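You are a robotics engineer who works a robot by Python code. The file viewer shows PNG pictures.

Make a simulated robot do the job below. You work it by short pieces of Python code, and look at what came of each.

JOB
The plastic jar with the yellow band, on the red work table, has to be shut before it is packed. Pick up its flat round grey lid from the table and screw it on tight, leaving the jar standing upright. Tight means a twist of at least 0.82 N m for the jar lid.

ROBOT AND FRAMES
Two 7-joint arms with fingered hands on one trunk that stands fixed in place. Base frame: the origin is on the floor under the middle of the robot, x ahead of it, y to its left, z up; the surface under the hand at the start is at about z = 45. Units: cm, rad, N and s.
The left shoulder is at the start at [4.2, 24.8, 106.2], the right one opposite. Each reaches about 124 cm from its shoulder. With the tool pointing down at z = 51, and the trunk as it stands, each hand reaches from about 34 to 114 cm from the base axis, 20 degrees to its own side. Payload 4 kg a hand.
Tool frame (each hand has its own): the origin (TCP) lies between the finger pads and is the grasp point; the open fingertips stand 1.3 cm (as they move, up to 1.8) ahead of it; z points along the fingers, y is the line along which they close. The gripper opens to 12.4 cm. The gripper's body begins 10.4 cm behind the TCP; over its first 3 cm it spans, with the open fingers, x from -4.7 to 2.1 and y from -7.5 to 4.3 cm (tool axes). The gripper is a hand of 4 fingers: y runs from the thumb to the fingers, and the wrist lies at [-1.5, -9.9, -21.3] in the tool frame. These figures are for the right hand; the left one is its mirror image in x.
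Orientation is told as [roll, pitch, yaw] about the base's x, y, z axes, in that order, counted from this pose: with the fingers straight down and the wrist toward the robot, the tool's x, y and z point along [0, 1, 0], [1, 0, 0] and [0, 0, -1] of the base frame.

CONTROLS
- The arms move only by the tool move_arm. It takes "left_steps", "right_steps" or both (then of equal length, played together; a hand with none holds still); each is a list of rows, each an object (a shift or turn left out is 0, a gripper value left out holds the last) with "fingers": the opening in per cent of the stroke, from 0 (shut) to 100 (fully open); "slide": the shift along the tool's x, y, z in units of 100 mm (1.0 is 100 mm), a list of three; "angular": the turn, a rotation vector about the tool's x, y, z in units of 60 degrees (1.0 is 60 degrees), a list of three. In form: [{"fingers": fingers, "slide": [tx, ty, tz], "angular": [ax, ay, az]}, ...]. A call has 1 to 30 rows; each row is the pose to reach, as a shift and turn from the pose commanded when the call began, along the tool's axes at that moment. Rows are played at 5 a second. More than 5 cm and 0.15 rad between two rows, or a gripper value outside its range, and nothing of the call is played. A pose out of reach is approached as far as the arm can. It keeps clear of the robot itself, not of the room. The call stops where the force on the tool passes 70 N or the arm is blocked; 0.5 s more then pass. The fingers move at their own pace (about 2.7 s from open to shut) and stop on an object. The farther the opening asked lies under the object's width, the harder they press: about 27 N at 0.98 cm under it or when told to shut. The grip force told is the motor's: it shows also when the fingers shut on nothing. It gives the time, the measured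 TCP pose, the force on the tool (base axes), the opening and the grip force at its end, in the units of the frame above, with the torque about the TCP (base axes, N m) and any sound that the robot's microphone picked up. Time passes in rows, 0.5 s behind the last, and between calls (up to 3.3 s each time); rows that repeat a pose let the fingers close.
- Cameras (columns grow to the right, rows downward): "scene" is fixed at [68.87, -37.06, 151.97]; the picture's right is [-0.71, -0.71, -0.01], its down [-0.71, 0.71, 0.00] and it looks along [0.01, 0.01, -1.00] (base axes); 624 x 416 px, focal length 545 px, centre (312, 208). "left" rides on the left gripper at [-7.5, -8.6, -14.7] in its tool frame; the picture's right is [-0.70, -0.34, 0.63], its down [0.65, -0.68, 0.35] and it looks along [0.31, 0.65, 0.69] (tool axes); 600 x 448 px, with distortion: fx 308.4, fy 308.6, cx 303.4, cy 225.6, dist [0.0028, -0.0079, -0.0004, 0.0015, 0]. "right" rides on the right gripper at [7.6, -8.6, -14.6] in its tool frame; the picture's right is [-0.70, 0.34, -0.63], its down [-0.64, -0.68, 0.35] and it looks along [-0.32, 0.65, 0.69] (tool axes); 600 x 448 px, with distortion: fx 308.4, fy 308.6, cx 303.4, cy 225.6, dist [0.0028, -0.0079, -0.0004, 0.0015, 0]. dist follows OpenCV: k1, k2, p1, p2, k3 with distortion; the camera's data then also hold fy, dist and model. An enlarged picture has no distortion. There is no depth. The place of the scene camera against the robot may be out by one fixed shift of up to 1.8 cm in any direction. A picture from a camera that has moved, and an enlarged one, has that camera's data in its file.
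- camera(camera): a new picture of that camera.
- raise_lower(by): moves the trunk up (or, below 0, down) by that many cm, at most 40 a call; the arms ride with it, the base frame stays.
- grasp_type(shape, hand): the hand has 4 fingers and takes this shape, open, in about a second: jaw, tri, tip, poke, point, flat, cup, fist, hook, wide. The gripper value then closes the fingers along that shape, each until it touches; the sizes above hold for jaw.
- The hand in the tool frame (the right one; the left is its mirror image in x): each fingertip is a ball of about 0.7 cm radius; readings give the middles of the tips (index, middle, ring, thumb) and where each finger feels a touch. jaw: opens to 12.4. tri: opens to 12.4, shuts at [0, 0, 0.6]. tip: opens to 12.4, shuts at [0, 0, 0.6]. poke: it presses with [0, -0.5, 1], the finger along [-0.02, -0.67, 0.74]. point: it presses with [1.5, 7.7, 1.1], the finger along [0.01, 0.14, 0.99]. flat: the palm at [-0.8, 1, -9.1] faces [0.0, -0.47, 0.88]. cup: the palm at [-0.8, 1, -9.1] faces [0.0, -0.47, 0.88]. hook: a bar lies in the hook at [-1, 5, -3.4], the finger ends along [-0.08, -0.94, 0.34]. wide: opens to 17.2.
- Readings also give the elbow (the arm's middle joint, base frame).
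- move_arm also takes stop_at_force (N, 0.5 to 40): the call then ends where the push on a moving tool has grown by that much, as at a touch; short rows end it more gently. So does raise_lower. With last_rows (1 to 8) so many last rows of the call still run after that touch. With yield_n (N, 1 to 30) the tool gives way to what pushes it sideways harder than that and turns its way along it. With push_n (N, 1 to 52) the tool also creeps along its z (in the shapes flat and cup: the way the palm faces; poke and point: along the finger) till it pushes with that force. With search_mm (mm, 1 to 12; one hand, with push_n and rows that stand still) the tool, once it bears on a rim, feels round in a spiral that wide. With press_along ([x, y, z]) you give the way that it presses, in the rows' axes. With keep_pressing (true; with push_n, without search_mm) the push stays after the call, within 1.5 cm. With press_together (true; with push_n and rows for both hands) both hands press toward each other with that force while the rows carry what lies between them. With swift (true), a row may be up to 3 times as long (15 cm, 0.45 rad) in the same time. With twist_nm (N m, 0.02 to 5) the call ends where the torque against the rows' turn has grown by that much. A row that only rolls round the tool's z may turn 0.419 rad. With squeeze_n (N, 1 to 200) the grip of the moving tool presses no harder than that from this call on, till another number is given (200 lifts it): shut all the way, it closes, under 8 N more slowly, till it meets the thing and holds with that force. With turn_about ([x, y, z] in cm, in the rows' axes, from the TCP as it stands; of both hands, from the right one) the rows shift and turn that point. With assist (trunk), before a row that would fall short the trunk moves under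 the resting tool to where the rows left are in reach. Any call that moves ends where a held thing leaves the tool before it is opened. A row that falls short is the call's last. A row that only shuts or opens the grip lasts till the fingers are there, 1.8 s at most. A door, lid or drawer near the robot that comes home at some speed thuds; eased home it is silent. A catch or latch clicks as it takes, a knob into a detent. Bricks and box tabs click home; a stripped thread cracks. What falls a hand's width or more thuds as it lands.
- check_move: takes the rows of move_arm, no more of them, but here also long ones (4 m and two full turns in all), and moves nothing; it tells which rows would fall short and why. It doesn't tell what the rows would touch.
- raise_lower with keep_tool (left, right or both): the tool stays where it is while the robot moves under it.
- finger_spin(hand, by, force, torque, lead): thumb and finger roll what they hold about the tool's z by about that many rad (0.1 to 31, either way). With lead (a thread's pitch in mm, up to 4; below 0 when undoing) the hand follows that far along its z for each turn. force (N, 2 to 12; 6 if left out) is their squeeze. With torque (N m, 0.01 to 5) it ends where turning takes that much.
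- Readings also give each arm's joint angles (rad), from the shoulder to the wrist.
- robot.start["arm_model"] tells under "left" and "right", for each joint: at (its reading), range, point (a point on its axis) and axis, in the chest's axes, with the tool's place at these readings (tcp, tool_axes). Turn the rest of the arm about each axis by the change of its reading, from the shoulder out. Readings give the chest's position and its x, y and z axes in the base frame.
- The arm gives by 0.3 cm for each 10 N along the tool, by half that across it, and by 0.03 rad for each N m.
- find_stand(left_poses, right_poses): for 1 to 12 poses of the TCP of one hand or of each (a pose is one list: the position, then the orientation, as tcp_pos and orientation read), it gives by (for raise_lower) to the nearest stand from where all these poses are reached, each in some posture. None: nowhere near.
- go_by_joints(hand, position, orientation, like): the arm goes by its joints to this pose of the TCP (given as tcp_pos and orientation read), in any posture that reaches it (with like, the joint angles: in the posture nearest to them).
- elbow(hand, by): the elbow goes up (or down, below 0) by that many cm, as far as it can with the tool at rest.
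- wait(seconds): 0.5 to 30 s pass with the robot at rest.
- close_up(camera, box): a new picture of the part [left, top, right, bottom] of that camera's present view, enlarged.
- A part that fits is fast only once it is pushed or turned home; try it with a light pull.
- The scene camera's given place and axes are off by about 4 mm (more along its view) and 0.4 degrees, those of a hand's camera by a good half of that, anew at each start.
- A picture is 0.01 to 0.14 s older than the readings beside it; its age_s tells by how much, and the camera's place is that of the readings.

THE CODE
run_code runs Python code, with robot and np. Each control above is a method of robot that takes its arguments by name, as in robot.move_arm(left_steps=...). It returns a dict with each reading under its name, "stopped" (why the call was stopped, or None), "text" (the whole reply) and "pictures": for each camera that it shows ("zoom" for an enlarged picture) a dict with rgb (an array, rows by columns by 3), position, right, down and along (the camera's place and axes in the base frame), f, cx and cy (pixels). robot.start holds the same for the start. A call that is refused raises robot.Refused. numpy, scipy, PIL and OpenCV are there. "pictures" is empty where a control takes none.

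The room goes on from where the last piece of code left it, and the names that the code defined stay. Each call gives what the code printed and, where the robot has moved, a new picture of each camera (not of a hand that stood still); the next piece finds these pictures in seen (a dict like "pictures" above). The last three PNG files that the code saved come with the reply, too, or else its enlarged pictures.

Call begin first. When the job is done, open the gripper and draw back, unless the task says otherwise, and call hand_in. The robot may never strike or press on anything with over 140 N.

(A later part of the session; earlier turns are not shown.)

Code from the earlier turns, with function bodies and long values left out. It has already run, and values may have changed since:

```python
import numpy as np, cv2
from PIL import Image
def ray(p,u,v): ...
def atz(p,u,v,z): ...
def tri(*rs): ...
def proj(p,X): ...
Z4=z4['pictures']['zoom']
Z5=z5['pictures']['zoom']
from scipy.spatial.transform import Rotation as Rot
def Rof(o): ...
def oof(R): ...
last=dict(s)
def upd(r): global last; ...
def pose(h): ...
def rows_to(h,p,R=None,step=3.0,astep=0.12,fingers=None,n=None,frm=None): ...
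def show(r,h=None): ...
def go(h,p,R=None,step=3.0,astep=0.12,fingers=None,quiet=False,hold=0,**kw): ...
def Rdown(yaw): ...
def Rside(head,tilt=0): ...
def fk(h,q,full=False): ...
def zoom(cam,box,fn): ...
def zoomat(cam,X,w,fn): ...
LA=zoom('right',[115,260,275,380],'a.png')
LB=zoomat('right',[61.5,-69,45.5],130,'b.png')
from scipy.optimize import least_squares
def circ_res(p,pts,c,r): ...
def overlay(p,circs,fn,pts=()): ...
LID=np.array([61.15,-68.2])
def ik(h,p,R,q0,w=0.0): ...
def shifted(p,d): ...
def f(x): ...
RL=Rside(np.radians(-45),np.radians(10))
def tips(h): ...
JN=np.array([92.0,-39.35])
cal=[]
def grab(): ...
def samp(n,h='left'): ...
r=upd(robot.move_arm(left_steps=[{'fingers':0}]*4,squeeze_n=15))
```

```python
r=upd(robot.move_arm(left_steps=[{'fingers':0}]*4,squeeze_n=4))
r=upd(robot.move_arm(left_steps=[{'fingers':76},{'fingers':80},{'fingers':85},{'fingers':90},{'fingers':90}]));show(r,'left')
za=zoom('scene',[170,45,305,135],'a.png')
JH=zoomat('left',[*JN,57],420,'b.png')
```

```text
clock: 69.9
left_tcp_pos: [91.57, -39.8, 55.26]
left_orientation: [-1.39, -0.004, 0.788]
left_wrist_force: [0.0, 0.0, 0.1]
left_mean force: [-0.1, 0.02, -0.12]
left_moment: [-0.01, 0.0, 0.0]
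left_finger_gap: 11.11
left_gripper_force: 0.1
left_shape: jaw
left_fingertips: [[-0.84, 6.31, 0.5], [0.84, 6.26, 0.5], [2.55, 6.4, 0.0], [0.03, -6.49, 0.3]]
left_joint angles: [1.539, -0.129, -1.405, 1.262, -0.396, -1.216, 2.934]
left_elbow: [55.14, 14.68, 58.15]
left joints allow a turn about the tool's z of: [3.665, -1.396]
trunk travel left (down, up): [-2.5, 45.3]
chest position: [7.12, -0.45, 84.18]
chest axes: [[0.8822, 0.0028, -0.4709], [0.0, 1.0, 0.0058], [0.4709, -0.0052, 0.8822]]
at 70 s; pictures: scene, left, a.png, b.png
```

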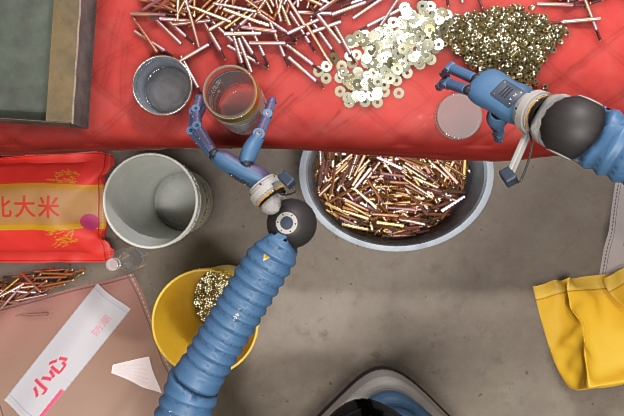

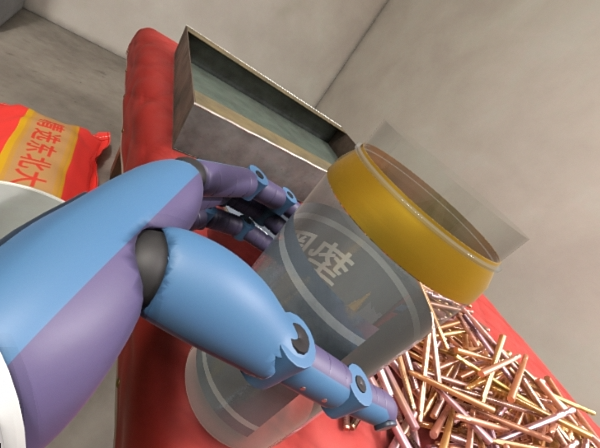

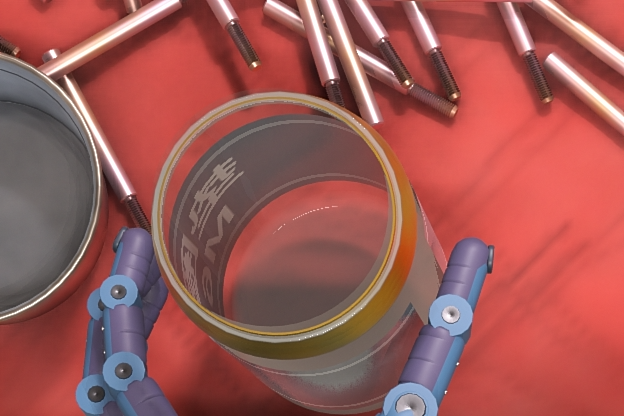

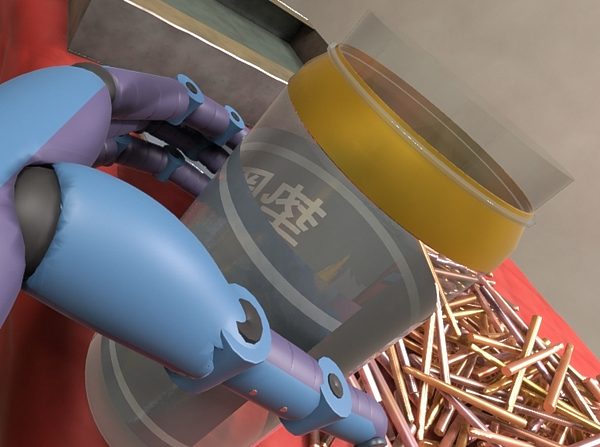

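```python
p,R=pose('left')
r=go('left',p-0.9*np.array([R[0,2],R[1,2],0])/np.cos(np.radians(10)),RL,quiet=True,hold=1)
r=upd(robot.move_arm(left_steps=[{'fingers':0}]*8,squeeze_n=4));samp(2)
r=upd(robot.move_arm(left_steps=[{'fingers':0}]*4,squeeze_n=14));samp(4)
za=zoom('scene',[170,45,305,135],'a.png')
r=upd(robot.move_arm(left_steps=[{'fingers':0}]*4,squeeze_n=25));samp(10)
zb=zoom('scene',[170,45,305,135],'b.png')
```

```text
73.5 8.49 4.2 [-0.77, 4.78, 0.46] [0.0, -6.03, 0.16] [[-0.9, 4.36, 0.64], [0.82, 4.26, 0.48], [2.47, 4.15, 0.22], [-0.3, -3.73, -1.73]]
74.0 8.51 4.1 [-0.77, 4.78, 0.46] [0.0, -6.03, 0.16] [[-0.93, 4.26, 0.57], [0.78, 4.29, 0.49], [2.51, 4.2, 0.37], [-0.3, -3.74, -1.73]]
75.3 8.65 14.0 [-0.71, 5.17, 0.51] [-0.11, -5.7, 0.23] [[-0.93, 4.68, 0.51], [0.81, 4.63, 0.63], [2.57, 4.44, 0.19], [-0.37, -3.35, -1.63]]
75.8 8.74 14.1 [-0.71, 5.17, 0.51] [-0.01, -5.55, 0.17] [[-0.93, 4.73, 0.51], [0.78, 4.75, 0.51], [2.47, 4.39, 0.19], [-0.37, -3.28, -1.67]]
76.3 8.74 13.9 [-0.71, 5.17, 0.51] [-0.01, -5.55, 0.17] [[-0.96, 4.65, 0.56], [0.79, 4.75, 0.57], [2.59, 4.38, 0.22], [-0.27, -3.3, -1.65]]
76.8 8.74 13.3 [-0.71, 5.17, 0.51] [-0.01, -5.55, 0.17] [[-0.89, 4.74, 0.45], [0.77, 4.68, 0.59], [2.52, 4.46, 0.24], [-0.33, -3.29, -1.54]]
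78.6 8.33 24.6 [-0.86, 4.41, 0.36] [0.11, -5.48, 0.32] [[-0.82, 3.96, 0.48], [0.89, 4.08, 0.3], [2.52, 3.85, 0.27], [0.26, -4.97, 0.09]]
79.1 8.41 24.8 [-0.8, 4.49, 0.52] [-0.01, -5.28, 0.44] [[-0.76, 4.1, 0.51], [0.91, 4.15, 0.36], [2.41, 3.94, 0.19], [-0.08, -4.91, 0.19]]
79.6 8.41 24.9 [-0.8, 4.49, 0.52] [-0.01, -5.28, 0.44] [[-0.81, 4.14, 0.52], [0.89, 4.16, 0.38], [2.39, 3.86, 0.21], [-0.09, -4.82, 0.15]]
80.1 8.41 25.1 [-0.8, 4.49, 0.52] [-0.01, -5.28, 0.44] [[-0.81, 4.09, 0.49], [0.84, 4.09, 0.39], [2.46, 3.84, 0.2], [-0.04, -4.98, 0.2]]
80.6 8.41 24.5 [-0.8, 4.49, 0.52] [-0.01, -5.28, 0.44] [[-0.85, 4.12, 0.51], [0.91, 4.07, 0.41], [2.4, 3.96, 0.15], [0.05, -4.83, 0.23]]
81.1 8.41 24.9 [-0.8, 4.49, 0.52] [-0.01, -5.28, 0.44] [[-0.78, 4.16, 0.49], [0.9, 4.11, 0.36], [2.43, 3.91, 0.21], [-0.04, -4.86, 0.13]]
81.6 8.41 25.0 [-0.8, 4.49, 0.52] [-0.01, -5.28, 0.44] [[-0.85, 4.1, 0.41], [0.88, 4.1, 0.35], [2.5, 3.96, 0.16], [0.01, -4.87, 0.16]]
82.1 8.41 25.0 [-0.8, 4.49, 0.52] [-0.01, -5.28, 0.44] [[-0.98, 4.11, 0.5], [0.81, 4.08, 0.42], [2.5, 3.89, 0.23], [-0.04, -4.86, 0.19]]
82.7 8.41 24.3 [-0.8, 4.49, 0.52] [-0.01, -5.28, 0.44] [[-0.88, 4.07, 0.51], [0.93, 4.14, 0.35], [2.47, 3.84, 0.19], [0.06, -4.92, 0.21]]
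83.2 8.41 25.3 [-0.8, 4.49, 0.52] [-0.01, -5.28, 0.44] [[-0.86, 4.09, 0.56], [0.92, 4.05, 0.33], [2.41, 3.99, 0.14], [-0.02, -4.95, 0.19]]
at 83 s; pictures: scene, left, a.png, b.png
```

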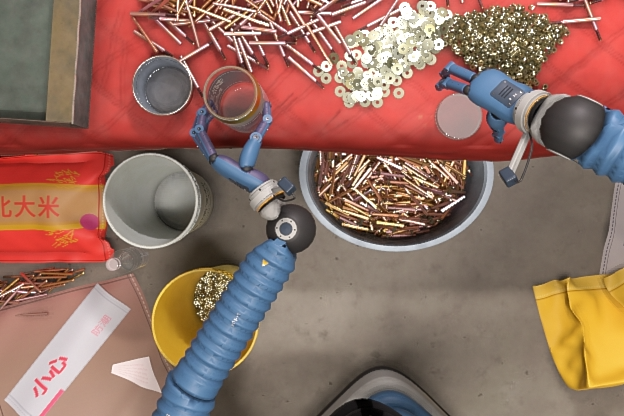

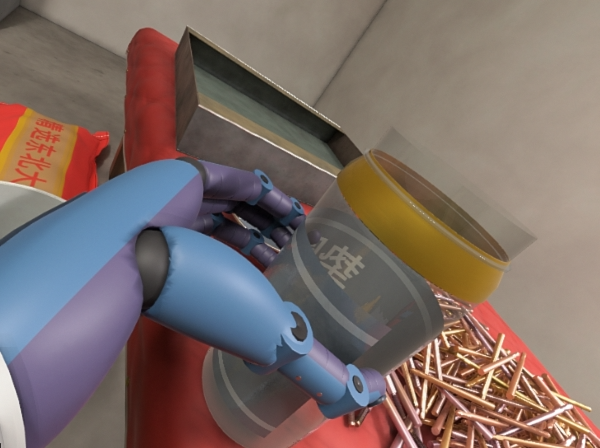

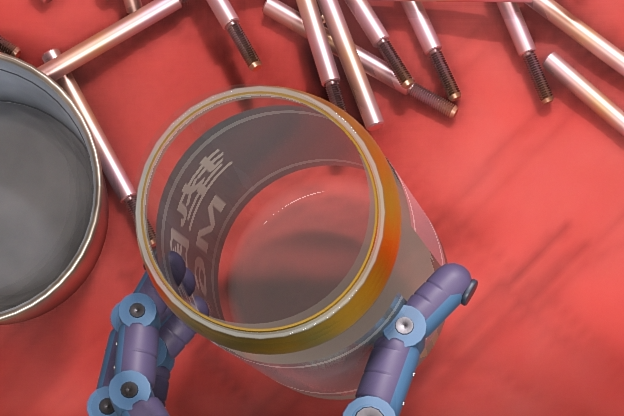

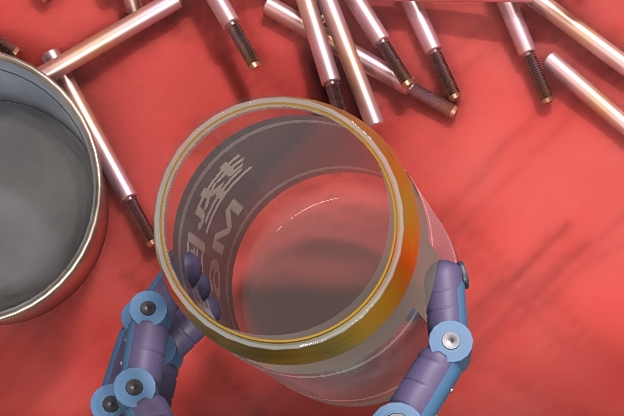

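```python
from scipy.ndimage import map_coordinates, gaussian_filter
def edge_fit(p,c,r,z,feat,sign,angs,w=0.35,fixr=False,it=3):
    F=gaussian_filter(feat(p['rgb'].astype(float)),1.0)
    c=np.array(c,float)
    for k in range(it):
        pts=[]
        for a in angs:
            rs=np.linspace(r-w,r+w,41)
            X=np.stack([c[0]+rs*np.cos(a),c[1]+rs*np.sin(a),z+0*rs],1);uv=proj(p,X)
            v=map_coordinates(F,[uv[:,1],uv[:,0]],order=1,mode='nearest');g=np.gradient(v)*sign
            i=np.argmax(g);pts.append(X[i,:2])
        pts=np.array(pts)
        if fixr:
            o=least_squares(lambda x:np.linalg.norm(pts-x,axis=1)-r,c,loss='cauchy',f_scale=0.03);c=o.x
        else:
            o=least_squares(lambda x:np.linalg.norm(pts-x[:2],axis=1)-x[2],[*c,r],loss='cauchy',f_scale=0.03);c=o.x[:2];r=o.x[2]
        w=max(w*0.6,0.12)
    return c,r,np.median(abs(o.fun)),pts
def imgang(d):  # scene-picture angle (deg, 0=right, 90=up) -> base angle
    d=np.radians(d);v=np.outer(np.cos(d),[-.707,-.707])+np.outer(np.sin(d),[.707,-.707]);return np.arctan2(v[:,1],v[:,0])
G=lambda im:im[...,1]
RG=lambda im:im[...,0]-im[...,1]
lab5=[(232,260),(240,215),(265,180),(300,155),(340,146),(385,150)]
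for zl in (46.5,47,47.5,48,48.5):
    o=least_squares(lambda x:circ_res(Z5,lab5,np.array([x[0],x[1],zl]),x[2]),[92,-39,4.4]);print(zl,o.x.round(2))
c5,r5,e,pts=edge_fit(Z5,[92.25,-39.6],4.35,63.2,G,-1,imgang(np.arange(0,360,6)));print(c5,r5,e)
for zl in (47,47.5,48):
    print(zl,edge_fit(Z5,c5,4.4,zl,RG,-1,imgang(np.arange(70,190,3)),w=0.5)[:3])
```

```text
46.5 [ 92.57 -39.52   4.9 ]
47 [ 92.46 -39.51   4.88]
47.5 [ 92.35 -39.49   4.85]
48 [ 92.24 -39.48   4.83]
48.5 [ 92.12 -39.47   4.81]
[ 92.41103743 -39.44283781] 4.410205210708185 0.006427808710983918
47 (array([ 92.59877835, -39.4844032 ]), np.float64(4.77920706339756), np.float64(0.006539212625545243))
47.5 (array([ 92.48469913, -39.47013694]), np.float64(4.7565252782858884), np.float64(0.0034118979983754905))
48 (array([ 92.3785582 , -39.46204055]), np.float64(4.728800811645656), np.float64(0.006138319562283279))
at 83 s; pictures: none, as the robot has not moved
```

```python
def jar_scene(c0,cb0=None,fn='a.png'):
    z=zoom('scene',[180,55,285,145],fn)
    c,r,e,pts=edge_fit(z,c0,4.41,63.2,G,-1,imgang(np.arange(0,360,6)),w=0.4,fixr=True,it=4)
    cb,rb,eb,ptb=edge_fit(z,c if cb0 is None else cb0,4.737,47.85,RG,-1,imgang(np.arange(70,190,3)),w=0.9,fixr=True,it=5)
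    overlay(z,[(np.array([*c,63.2]),4.41),(np.array([*cb,47.85]),4.737)],fn)
    print('top',c.round(2),round(e,3),'bot',cb.round(2),round(eb,3),'tilt deg',np.degrees((c-cb)/15.35).round(2))
    return c,cb
c,cb=jar_scene([92.3,-40.1])
show(last,'left')
```

```text
top [ 92.1  -40.08] 0.017 bot [ 92.28 -40.71] 0.005 tilt deg [-0.69  2.36]
clock: 83.2
left_tcp_pos: [91.11, -39.19, 55.26]
left_orientation: [-1.397, -0.002, 0.781]
left_wrist_force: [0.9, 0.2, 0.0]
left_mean force: [0.05, -0.12, -0.29]
left_moment: [0.0, -0.01, -0.02]
left_finger_gap: 8.41
left_gripper_force: 25.3
left_shape: jaw
left_fingertips: [[-0.8, 4.49, 0.52], [0.92, 4.53, 0.42], [2.48, 4.38, -0.03], [-0.01, -5.28, 0.44]]
left_touch: [[-0.86, 4.09, 0.56], [0.92, 4.05, 0.33], [2.41, 3.99, 0.14], [-0.02, -4.95, 0.19]]
left_joint angles: [1.531, -0.112, -1.405, 1.295, -0.405, -1.218, 2.934]
left_elbow: [55.19, 15.43, 57.7]
trunk travel left (down, up): [-2.5, 45.3]
chest position: [7.13, -0.45, 84.17]
chest axes: [[0.8821, 0.0027, -0.471], [0.0, 1.0, 0.0058], [0.471, -0.0051, 0.8821]]
at 83 s; pictures: a.png
```

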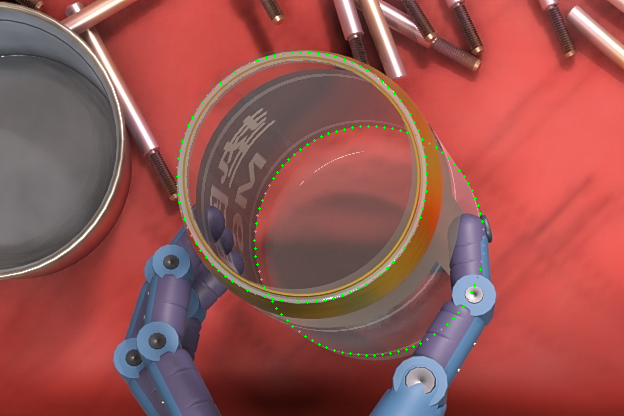

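```python
def level(c,cb):
    a=np.array([*(c-cb),15.35]);a/=np.linalg.norm(a)
    rv=np.cross(a,[0,0,1]);Rr=Rot.from_rotvec(rv).as_matrix()
    d=a[:2]/np.linalg.norm(a[:2]);b=cb-(c-cb)/15.35*2.7+np.array([-0.8,0.3])
    piv=np.array([*(b+4.4*d),45.1])
    p,R=pose('left')
    return Rr@(p-piv)+piv,Rr@R
p2,R2=level(c,cb);print(p2,oof(R2))
rows=rows_to('left',p2,R2,n=5)
print(robot.check_move(left_steps=rows)['text'])
r=upd(robot.move_arm(left_steps=rows+[rows[-1]]*3));show(r,'left')
c,cb=jar_scene(c+[0.2,-0.7],cb)
```

```text
[ 91.23061355 -39.60479627  55.12180607] [-1.35939045 -0.0224399   0.78054035]
every row is in reach
left fingertips at the last pose, as now bent (base frame): [[94.8, -36.9, 55.9], [94.5, -36.6, 54.3], [94.0, -36.1, 52.8], [87.7, -43.6, 54.9]]
clock: 84.9
left_tcp_pos: [91.18, -39.6, 55.24]
left_orientation: [-1.358, -0.023, 0.78]
left_wrist_force: [0.2, 0.2, 0.0]
left_mean force: [-0.28, 0.24, 0.19]
left_moment: [0.09, -0.06, 0.04]
left_finger_gap: 8.46
left_gripper_force: 25.3
left_shape: jaw
left_fingertips: [[-0.79, 4.5, 0.36], [0.92, 4.53, 0.42], [2.62, 4.4, 0.01], [-0.01, -5.28, 0.44]]
left_touch: [[-0.8, 4.17, 0.55], [0.88, 4.11, 0.41], [2.5, 3.92, 0.18], [-0.05, -4.97, 0.26]]
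left_joint angles: [1.539, -0.122, -1.405, 1.286, -0.379, -1.229, 2.887]
left_elbow: [54.86, 14.79, 58.11]
left joints allow a turn about the tool's z of: [3.665, -1.396]
trunk travel left (down, up): [-2.5, 45.3]
chest position: [7.12, -0.45, 84.18]
chest axes: [[0.8822, 0.0027, -0.4708], [0.0, 1.0, 0.0058], [0.4708, -0.0051, 0.8822]]
top [ 92.26 -40.69] 0.006 bot [ 92.21 -40.85] 0.008 tilt deg [0.21 0.6 ]
at 85 s; pictures: scene, left, a.png
```

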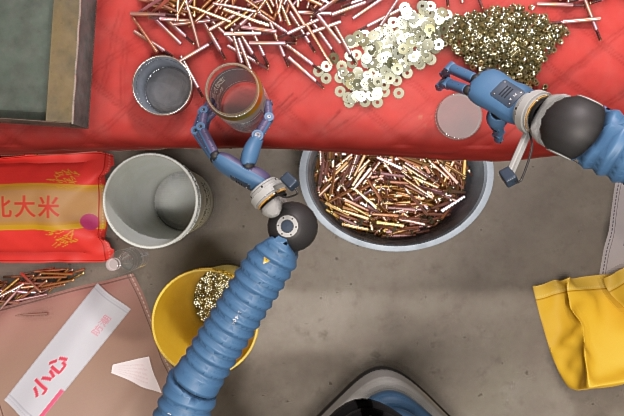

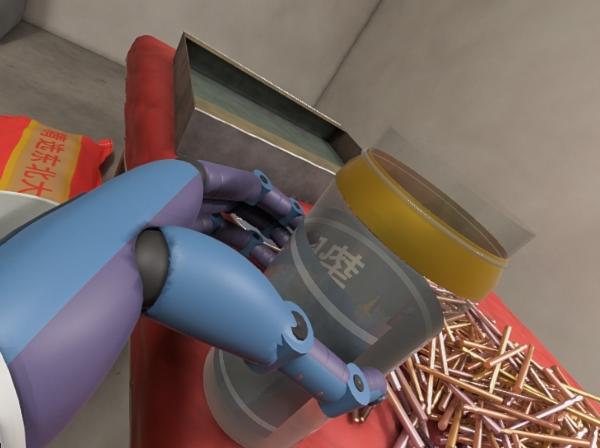

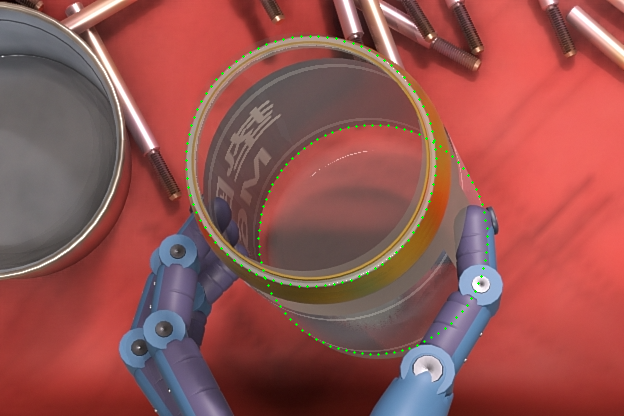

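```python
p,R=pose('left')
r=go('left',p+[0,0,-0.2],R,hold=4)
c,cb=jar_scene(c,cb)
for yaw in (50,100,-40,-80):
    r=go('right',[*LID,55],Rdown(np.radians(yaw)),hold=3,quiet=True);grab();print(r['stopped'],r['right_tcp_pos'],r['right_orientation'],r['right_joint angles'],r['left_tcp_pos'],r['left_touch'])
r=go('right',[*LID,55],Rdown(0),hold=3,quiet=True);grab()
r=go('right',[*LID,68],Rdown(0),hold=3,quiet=True);grab()
Image.fromarray(np.vstack([np.hstack([cv2.resize(cal[i+3*j][0]['rgb'],(400,298)) for i in range(3)]) for j in range(2)])).save('b.png')
```

```text
clock: 86.0
left_tcp_pos: [91.11, -39.56, 55.08]
left_orientation: [-1.361, -0.022, 0.777]
left_wrist_force: [-0.2, 0.1, 4.8]
left_mean force: [0.22, -0.71, 5.04]
left_moment: [0.08, -0.03, 0.03]
left_finger_gap: 8.45
left_gripper_force: 24.9
left_shape: jaw
left_fingertips: [[-0.95, 4.51, 0.45], [0.83, 4.5, 0.41], [2.48, 4.4, 0.01], [-0.01, -5.28, 0.44]]
left_touch: [[-0.91, 4.22, 0.5], [0.76, 4.1, 0.42], [2.5, 3.95, 0.16], [0.04, -4.89, 0.11]]
left_joint angles: [1.538, -0.122, -1.405, 1.285, -0.382, -1.225, 2.889]
left_elbow: [54.86, 14.79, 58.11]
left joints allow a turn about the tool's z of: [3.665, -1.396]
trunk travel left (down, up): [-2.5, 45.3]
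chest position: [7.08, -0.44, 84.18]
chest axes: [[0.8824, 0.0026, -0.4704], [0.0, 1.0, 0.0056], [0.4704, -0.005, 0.8824]]
top [ 92.19 -40.8 ] 0.006 bot [ 92.19 -40.85] 0.005 tilt deg [-0.    0.17]
None [61.03, -68.16, 54.94] [-0.002, -0.003, 0.871] [1.115, 1.738, -0.867, 1.78, 2.222, -0.908, -1.051] [91.12, -39.55, 55.09] [[-0.89, 4.22, 0.51], [0.79, 4.04, 0.34], [2.47, 3.97, 0.2], [0.0, -4.88, 0.16]]
None [61.31, -68.28, 54.91] [0.005, 0.001, 1.746] [1.183, 1.508, -0.75, 1.59, 2.154, -1.597, -1.689] [91.13, -39.53, 55.09] [[-0.89, 4.24, 0.47], [0.78, 4.13, 0.47], [2.5, 4.05, 0.18], [0.0, -4.87, 0.16]]
None [61.29, -68.04, 55.1] [0.003, 0.004, -0.695] [0.86, 1.827, -0.667, 2.091, 0.956, -0.988, 1.4] [91.13, -39.53, 55.03] [[-0.94, 4.18, 0.5], [0.81, 4.13, 0.43], [2.55, 4.09, 0.25], [-0.06, -4.82, 0.24]]
None [61.02, -68.32, 55.16] [0.002, -0.003, -1.398] [0.866, 1.6, -0.517, 2.058, 0.908, -1.642, 1.895] [91.13, -39.52, 55.04] [[-0.97, 4.21, 0.43], [0.78, 4.17, 0.37], [2.42, 3.98, 0.17], [0.11, -4.83, 0.19]]
at 103 s; pictures: scene, right, a.png, tmp.png, b.png
```

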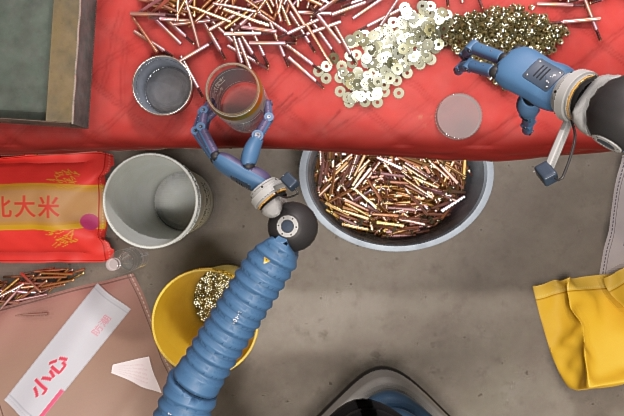

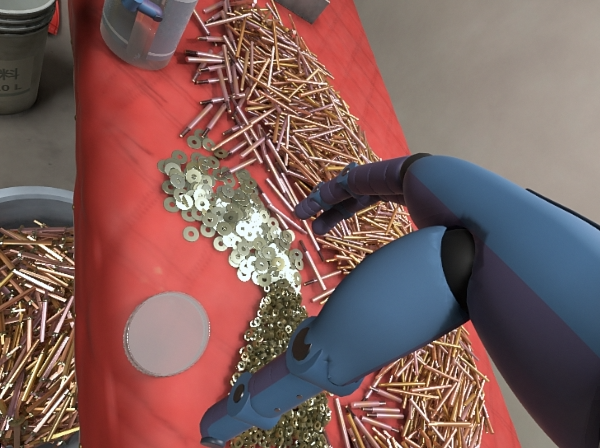

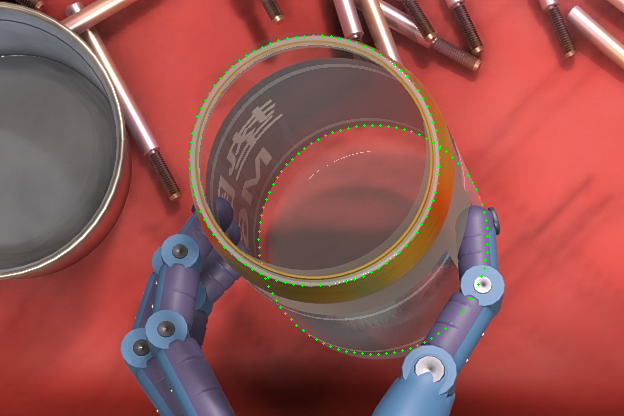

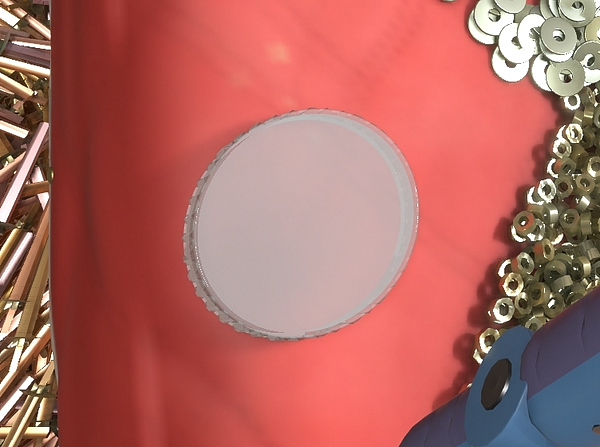

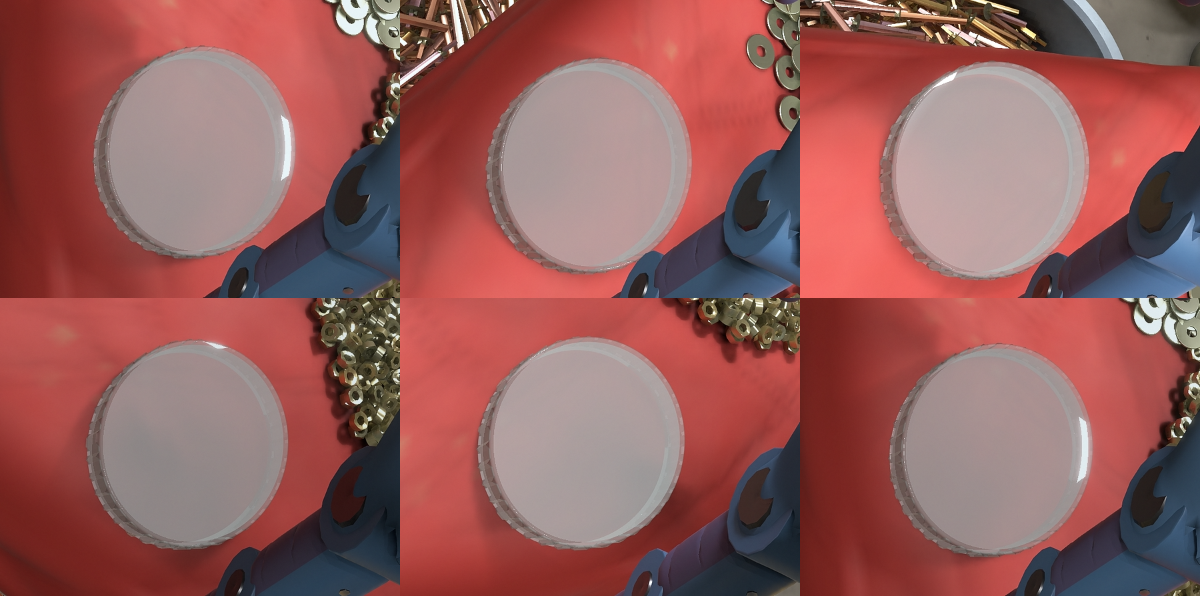

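```python
def sil(z,c3):
    im=z['rgb'].astype(float);F=gaussian_filter((im[...,0]-im[...,1])/(im[...,0]+im[...,1]+1),1.0)
    u0,v0=proj(z,c3)[0];pts=[]
    for a in np.radians(np.arange(0,360,5)):
        X=c3+4.5*np.array([np.cos(a),np.sin(a),0]);u,v=proj(z,X)[0]
        t=np.linspace(0.8,1.35,111);uu=u0+t*(u-u0);vv=v0+t*(v-v0)
        f=map_coordinates(F,[vv,uu],order=1,mode='nearest')
        out=np.median(f[-25:])
        if out<0.3 or f[-25:].min()<0.28: continue
        idx=np.where(f<out-0.08)[0]
        if len(idx)==0: continue
        i=idx[-1];pts.append((uu[i],vv[i]))
    return np.array(pts)
views=[c[0] for c in cal]+[LA,LB,Z4]
sils=[sil(z,np.array([*LID,45.9])) for z in views];print([len(x) for x in sils])
def corr(p,x):
    q=dict(p);Rc=np.stack([p['right'],p['down'],p['along']],1)
    q['position']=np.array(p['position'])+Rc@x[:3];Rn=Rc@Rot.from_rotvec(x[3:6]).as_matrix()
    q['right'],q['down'],q['along']=Rn.T;return q
def rays(p,pts):
    d=np.outer((pts[:,0]-p['cx'])/p['f'],p['right'])+np.outer((pts[:,1]-p['cy'])/p['f'],p['down'])+p['along'];return p['position'],d
def cyl_res(p,pts,c,zb,zt,r):
    o,d=rays(p,pts);zs=np.linspace(zb,zt,15)
    X=o[None,None,:2]+d[:,None,:2]*((zs[None,:]-o[2])/d[:,2:3])[...,None]
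    return np.linalg.norm(X-c,axis=2).min(1)-r
def f(x):
    res=[cyl_res(corr(z,x[5:11]),pt,x[:2],x[2],x[3],x[4]) for z,pt in zip(views,sils)]
    return np.r_[np.concatenate(res)/0.05/3,x[5:8]/0.25,x[8:11]/0.0045]
o=least_squares(f,[*LID,45.1,46.5,4.45,0,0,0,0,0,0],loss='soft_l1');print(o.x.round(3))
CR=o.x[5:11];xl=o.x[:5]
for z,pt in zip(views,sils):
    q=corr(z,CR);oo=least_squares(lambda c:cyl_res(q,pt,c,xl[2],xl[3],xl[4]),xl[:2],loss='soft_l1',f_scale=0.05);print((oo.x-xl[:2]).round(2),np.std(oo.fun).round(3))
```

```text
[62, 61, 48, 63, 62, 62, 72, 70, 72, 72]
[ 6.1493e+01 -6.8505e+01  4.5092e+01  4.6534e+01  4.4480e+00  4.6900e-01
  2.4000e-02  1.7900e-01  2.0000e-03 -5.0000e-03 -1.0000e-03]
[ 0.08 -0.06] 0.082
[-0.08 -0.04] 0.101
[0.13 0.07] 0.299
[ 0.06 -0.01] 0.158
[ 0.03 -0.03] 0.021
[-0.02  0.09] 0.052
[0.06 0.01] 0.078
[-0.16 -0.02] 0.042
[ 0.   -0.01] 0.025
[-0.   -0.01] 0.077
at 103 s; pictures: none, as the robot has not moved
```

```python
LID=xl[:2].copy()
r=go('right',[*LID,49],Rdown(0),fingers=84,hold=2,quiet=True)
r=go('right',[*LID,47.3],Rdown(0),step=0.8,hold=2,quiet=True);print(r['right_tcp_pos'],r['right_orientation'],r['right_fingertips'])
r=go('right',[*LID,45.9],Rdown(0),step=0.12,stop_at_force=2.5)
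z=zoomat('right',[*LID,46],280,'a.png')
overlay(corr(z,CR),[(np.array([*LID,46.53]),4.4),(np.array([*LID,45.1]),4.45)],'a.png',tips('right'))
```

```text
[61.58, -68.61, 47.27] [0.003, -0.005, -0.003] [[0.87, 5.83, 0.46], [-0.92, 5.99, 0.56], [-2.37, -0.98, -6.75], [0.05, -6.01, 0.48]]
clock: 108.7
right_tcp_pos: [61.54, -68.57, 46.24]
right_orientation: [-0.002, 0.001, -0.001]
right_wrist_force: [-0.3, 0.8, 0.7]
right_moment: [-0.04, -0.06, -0.01]
right_finger_gap: 10.37
right_gripper_force: 0.1
right_shape: tri
right_fingertips: [[0.87, 5.83, 0.46], [-0.92, 5.99, 0.56], [-2.37, -0.98, -6.75], [0.05, -6.01, 0.48]]
right_touch: [-, [-1.08, 5.86, 1.34], -, -]
right_joint angles: [0.738, 1.815, -0.759, 1.95, 1.243, -0.417, 0.541]
right_elbow: [10.24, -75.72, 93.11]
right joints allow a turn about the tool's z of: [2.618, 0.0]
trunk travel left (down, up): [-2.5, 45.2]
chest position: [7.08, -0.44, 84.21]
chest axes: [[0.8826, 0.0027, -0.4701], [0.0, 1.0, 0.0056], [0.4701, -0.005, 0.8826]]
stopped in row 10 (right hand): the force on the tool changed by as much as was asked; the commanded pose now lies on the row's line, as far along as the tool got
at 109 s; pictures: scene, right, a.png
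```

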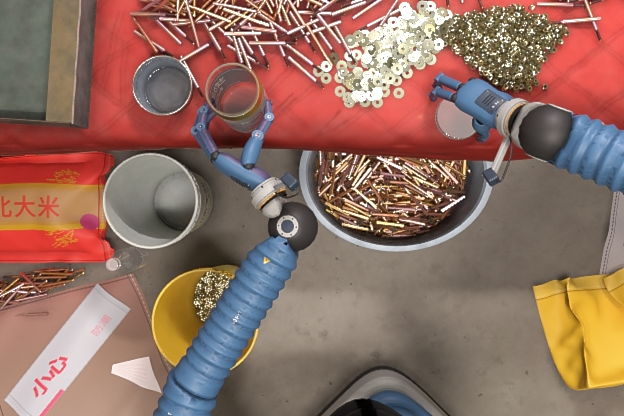

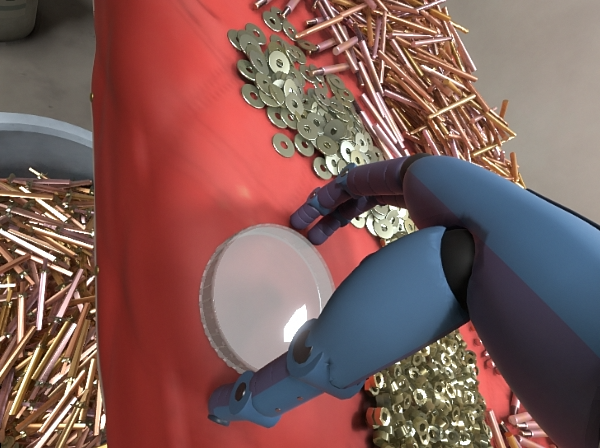

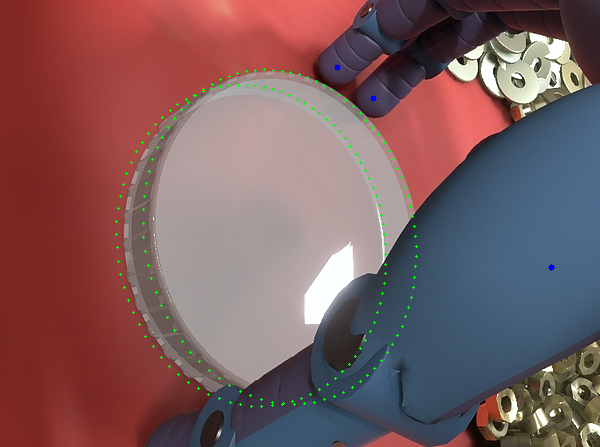

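```python
r=go('right',[*LID,46.33],Rdown(0),hold=1,quiet=True);print(r['right_tcp_pos'])
r=upd(robot.move_arm(right_steps=[{'fingers':0}]*8,squeeze_n=4));show(r,'right')
r=upd(robot.move_arm(right_steps=[{'fingers':0}]*5,squeeze_n=12));show(r,'right')
print(r['left_gripper_force'])
z=zoomat('right',[*LID,46],280,'a.png')
overlay(corr(z,CR),[(np.array([*LID,46.4]),4.4),(np.array([*LID,44.97]),4.42)],'a.png',tips('right'))
```

```text
[61.5, -68.48, 46.41]
clock: 111.6
right_tcp_pos: [61.48, -68.37, 46.34]
right_orientation: [0.0, 0.004, 0.007]
right_wrist_force: [-0.8, 0.1, 2.6]
right_mean force: [-0.66, 0.06, 1.23]
right_moment: [-0.01, 0.09, 0.01]
right_finger_gap: 8.52
right_gripper_force: 4.1
right_shape: tri
right_fingertips: [[0.88, 4.77, 0.42], [-0.92, 4.85, 0.55], [-2.44, -0.78, -7.57], [-0.02, -5.38, 0.27]]
right_touch: [[0.84, 4.18, 0.48], [-0.67, 4.35, 0.46], -, [0.15, -4.4, -0.12]]
right_joint angles: [0.735, 1.817, -0.752, 1.95, 1.265, -0.419, 0.517]
right_elbow: [10.36, -75.88, 93.07]
right joints allow a turn about the tool's z of: [2.618, 0.0]
trunk travel left (down, up): [-2.5, 45.2]
chest position: [7.07, -0.43, 84.22]
chest axes: [[0.8827, 0.0026, -0.4699], [0.0, 1.0, 0.0055], [0.4699, -0.0049, 0.8827]]
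clock: 112.7
right_tcp_pos: [61.49, -68.37, 46.37]
right_orientation: [0.0, 0.004, 0.007]
right_wrist_force: [-0.5, 0.7, 3.4]
right_mean force: [-1.14, -0.51, 3.04]
right_moment: [0.02, 0.14, 0.01]
right_finger_gap: 8.38
right_gripper_force: 12.3
right_shape: tri
right_fingertips: [[0.75, 4.72, 0.54], [-0.9, 4.83, 0.51], [-2.5, -0.57, -7.89], [-0.03, -5.34, 0.31]]
right_touch: [[0.81, 4.2, 0.53], [-0.72, 4.27, 0.46], -, [0.02, -4.4, -0.13]]
right_joint angles: [0.735, 1.817, -0.752, 1.95, 1.267, -0.421, 0.515]
right_elbow: [10.36, -75.88, 93.07]
right joints allow a turn about the tool's z of: [2.618, 0.0]
trunk travel left (down, up): [-2.5, 45.2]
chest position: [7.07, -0.42, 84.22]
chest axes: [[0.8827, 0.0026, -0.4699], [0.0, 1.0, 0.0055], [0.4699, -0.0048, 0.8827]]
25.2
at 113 s; pictures: scene, right, a.png
```

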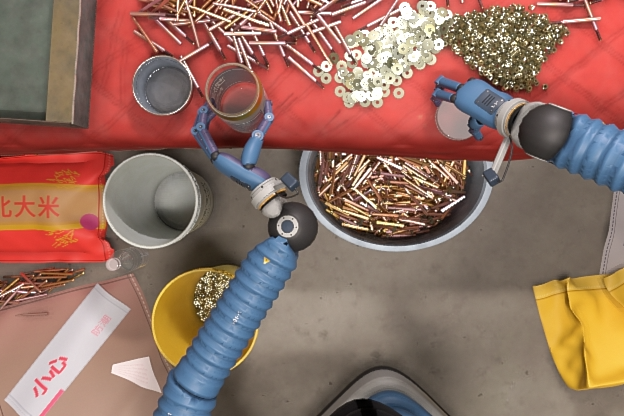

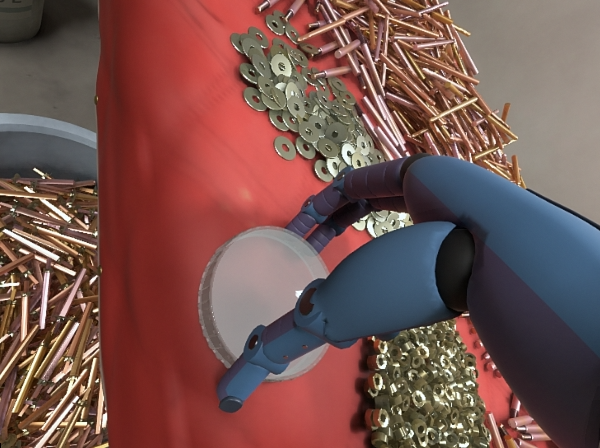

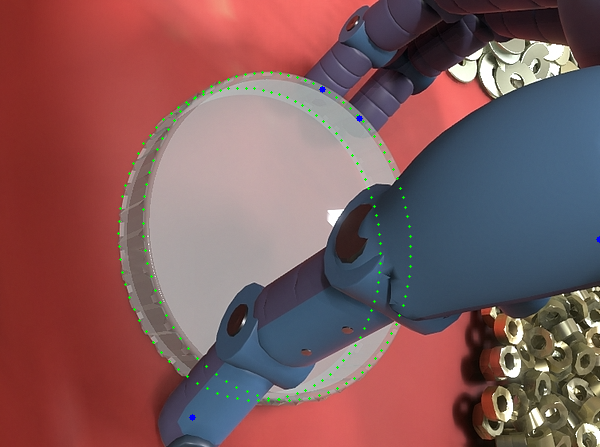

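```python
p,R=pose('right')
ZH0=z
r=go('right',p+[0,0,1.5],R,step=0.4,hold=3)
ZH1=zoom('right',[150,190,390,415],'a.png')
```

```text
clock: 114.4
right_tcp_pos: [61.47, -68.33, 47.92]
right_orientation: [-0.002, -0.001, 0.007]
right_wrist_force: [-0.4, -0.2, 0.5]
right_mean force: [0.14, 0.05, -0.32]
right_moment: [0.03, -0.04, 0.03]
right_finger_gap: 8.39
right_gripper_force: 12.0
right_shape: tri
right_fingertips: [[0.75, 4.72, 0.54], [-0.9, 4.83, 0.51], [-2.5, -0.57, -7.89], [-0.03, -5.34, 0.31]]
right_touch: [[0.74, 4.24, 0.54], [-0.66, 4.4, 0.56], -, [0.08, -4.23, 0.01]]
right_joint angles: [0.74, 1.84, -0.745, 1.96, 1.297, -0.421, 0.501]
right_elbow: [9.93, -75.81, 94.61]
right joints allow a turn about the tool's z of: [2.618, 0.0]
trunk travel left (down, up): [-2.5, 45.2]
chest position: [7.09, -0.44, 84.21]
chest axes: [[0.8826, 0.0027, -0.4701], [0.0, 1.0, 0.0057], [0.4701, -0.005, 0.8826]]
at 114 s; pictures: scene, right, a.png
```

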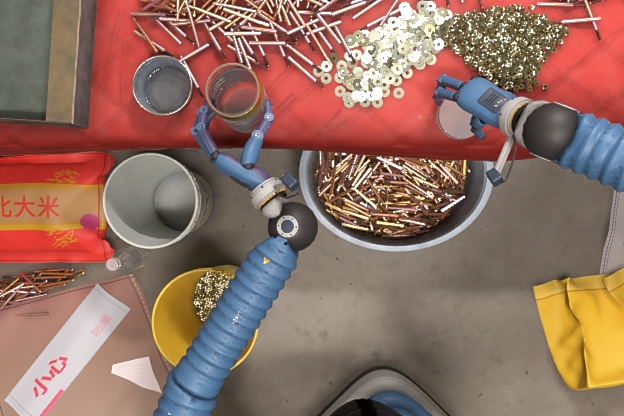

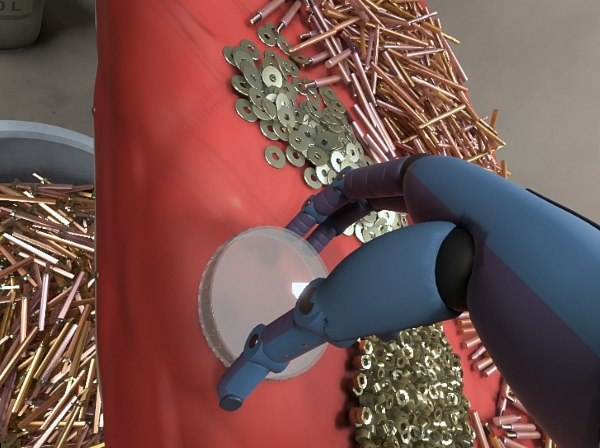

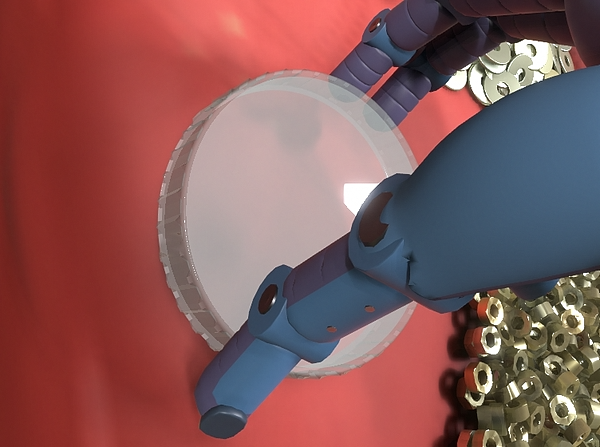

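```python
for i in range(4):
    r=upd(robot.wait(seconds=2));print(r['right_finger_gap'],r['right_fingertips'][3],r['right_touch'])
ZH2=zoom('right',[150,190,390,415],'a.png')
d=cv2.absdiff(ZH1['rgb'],ZH2['rgb']);Image.fromarray(np.clip(d.astype(int)*5,0,255).astype(np.uint8)).save('b.png')
```

```text
8.39 [-0.03, -5.34, 0.31] [[0.75, 4.18, 0.48], [-0.7, 4.42, 0.5], None, [0.04, -4.4, -0.03]]
8.44 [-0.04, -5.31, 0.43] [[0.8, 4.14, 0.52], [-0.72, 4.29, 0.42], None, [0.07, -4.44, -0.02]]
8.44 [-0.04, -5.31, 0.43] [[0.75, 4.22, 0.51], [-0.69, 4.24, 0.54], None, [0.05, -4.44, -0.02]]
8.25 [-0.08, -5.34, 0.31] [[0.76, 4.22, 0.5], [-0.67, 4.21, 0.48], None, [-0.01, -4.42, 0.28]]
at 122 s; pictures: scene, a.png, b.png
```

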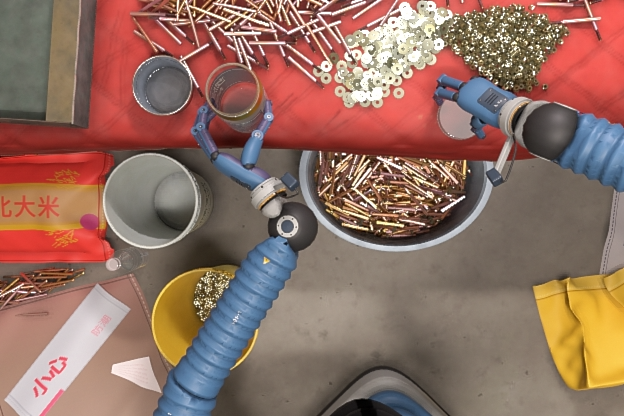

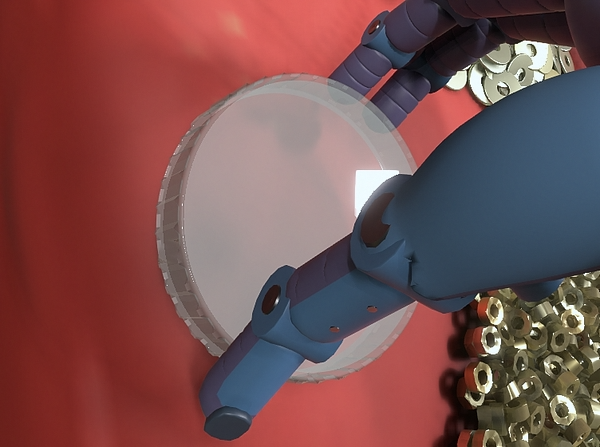

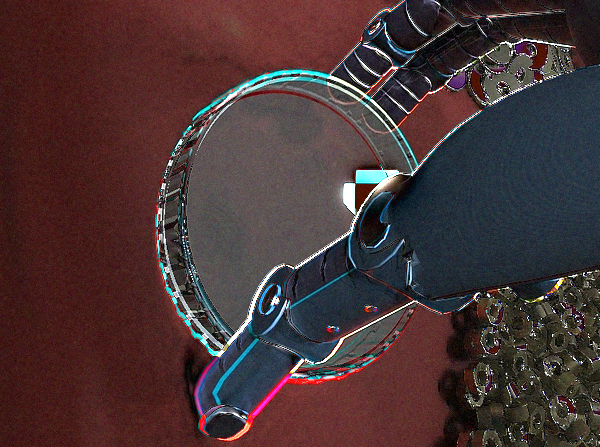

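```python
p,R=pose('right')
r=go('right',[p[0],p[1],46.3],Rdown(0),step=0.2,stop_at_force=3);show(r,'right') if False else None
r=upd(robot.move_arm(right_steps=[{'fingers':0}]*2,squeeze_n=3))
r=upd(robot.move_arm(right_steps=[{'fingers':74},{'fingers':78},{'fingers':84},{'fingers':84}]));print(r['right_fingertips'])
z=zoom('right',[150,190,390,440],'a.png')
r=go('right',[*LID,46.36],Rdown(0),hold=1,quiet=True);print(r['right_tcp_pos'])
r=upd(robot.move_arm(right_steps=[{'fingers':0}]*6,squeeze_n=25));show(r,'right')
z=zoom('right',[150,190,390,440],'b.png')
samp(4,'right')
```

```text
clock: 123.5
right_tcp_pos: [61.49, -68.32, 47.91]
right_orientation: [-0.002, 0.001, 0.007]
right_wrist_force: [1.3, 0.1, 2.4]
right_moment: [-0.03, 0.05, 0.01]
right_finger_gap: 6.67
right_gripper_force: 5.4
right_shape: tri
right_fingertips: [[0.9, 3.96, 0.53], [-0.85, 4.02, 0.3], [-2.39, -0.84, -7.46], [-0.07, -3.76, 0.72]]
right_touch: [-, -, -, [-0.12, -3.8, 1.3]]
right_joint angles: [0.738, 1.838, -0.744, 1.958, 1.3, -0.422, 0.499]
right_elbow: [10.06, -75.87, 94.49]
right joints allow a turn about the tool's z of: [2.618, 0.0]
trunk travel left (down, up): [-2.5, 45.2]
chest position: [7.08, -0.42, 84.22]
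chest axes: [[0.8827, 0.0027, -0.47], [-0.0001, 1.0, 0.0055], [0.47, -0.0048, 0.8827]]
stopped in row 3 (right hand): the force on the tool changed by as much as was asked; the commanded pose now lies on the row's line, as far along as the tool got
[[0.94, 5.84, 0.52], [-0.93, 5.92, 0.43], [-2.42, -1.12, -6.71], [-0.01, -6.03, 0.36]]
[61.37, -68.43, 46.67]
clock: 131.1
right_tcp_pos: [61.36, -68.43, 46.65]
right_orientation: [0.008, 0.013, -0.008]
right_wrist_force: [-3.8, 2.1, 7.8]
right_mean force: [-3.68, 1.65, 8.11]
right_moment: [0.01, 0.49, -0.11]
right_finger_gap: 5.58
right_gripper_force: 0.1
right_shape: tri
right_fingertips: [[0.82, 3.04, 0.52], [-0.86, 1.03, 0.46], [-2.42, -1.12, -6.71], [0.04, -5.81, 0.17]]
right_touch: [-, [-0.67, 2.17, -0.66], -, [0.0, -5.62, 0.62]]
right_joint angles: [0.73, 1.819, -0.745, 1.944, 1.29, -0.429, 0.51]
right_elbow: [10.46, -75.61, 93.29]
right joints allow a turn about the tool's z of: [2.618, 0.0]
trunk travel left (down, up): [-2.5, 45.2]
chest position: [7.19, -0.47, 84.29]
chest axes: [[0.8828, 0.0024, -0.4697], [0.0, 1.0, 0.0052], [0.4697, -0.0046, 0.8828]]
131.6 5.25 24.7 [0.84, 2.4, 0.35] [0.13, -5.64, 0.23] [None, [-0.49, 2.2, -1.01], None, [0.0, -5.31, 0.69]]
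132.1 4.8 13.3 [0.72, 1.35, 0.07] [0.19, -4.98, 0.38] [[0.97, 2.58, -1.58], [-0.88, 2.31, -1.91], None, [0.1, -4.74, 0.66]]
132.6 5.0 7.4 [0.85, 2.39, 0.34] [0.06, -5.33, 0.26] [None, [-0.55, 2.22, -1.6], None, [0.05, -4.97, 0.65]]
133.1 4.92 11.5 [0.89, 2.27, 0.41] [0.18, -5.18, 0.29] [None, [-0.69, 2.33, -1.59], None, [0.01, -4.97, 0.74]]
at 133 s; pictures: scene, right, a.png, b.png
```

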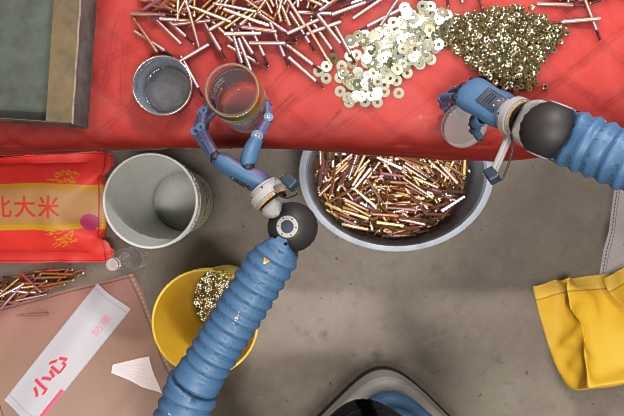

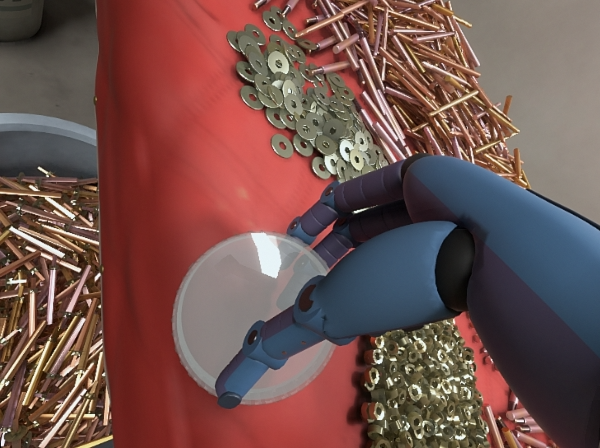

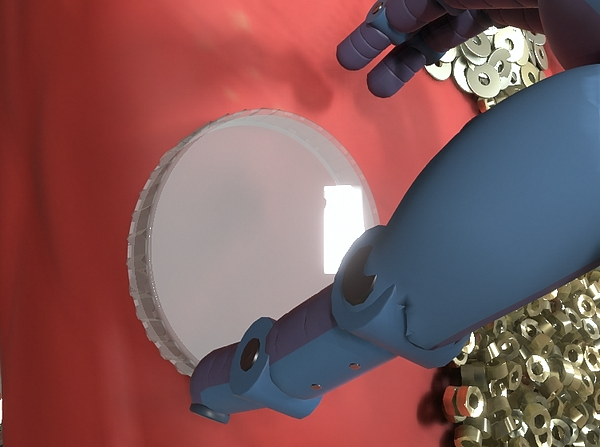

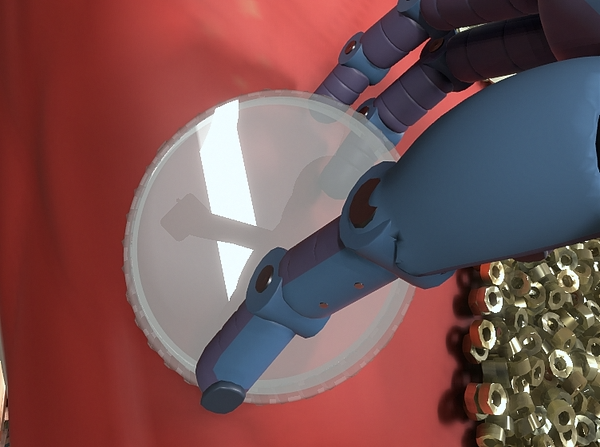

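```python
rows=[{'fingers':f,'slide':[0,0,-0.03*min(1,(i+1)/3)]} for i,f in enumerate([48,54,60,66,70,74,76,76])]
r=upd(robot.move_arm(right_steps=rows,squeeze_n=3));show(r,'right')
z=zoom('right',[130,190,390,440],'a.png')
```

```text
clock: 138.5
right_tcp_pos: [61.44, -68.63, 46.59]
right_orientation: [0.005, 0.0, -0.005]
right_wrist_force: [0.9, 0.3, 0.0]
right_mean force: [-0.02, 0.04, -0.15]
right_moment: [-0.04, -0.02, 0.0]
right_finger_gap: 9.3
right_gripper_force: 0.0
right_shape: tri
right_fingertips: [[0.88, 5.43, 0.54], [-0.86, 5.41, 0.53], [-2.42, -0.93, -6.71], [0.02, -5.46, 0.4]]
right_joint angles: [0.731, 1.822, -0.75, 1.948, 1.26, -0.414, 0.536]
right_elbow: [10.16, -75.91, 93.83]
right joints allow a turn about the tool's z of: [2.618, 0.0]
trunk travel left (down, up): [-2.5, 45.3]
chest position: [7.28, -0.4, 84.36]
chest axes: [[0.8825, 0.0027, -0.4702], [0.0, 1.0, 0.0058], [0.4702, -0.0051, 0.8825]]
at 139 s; pictures: scene, right, a.png
```

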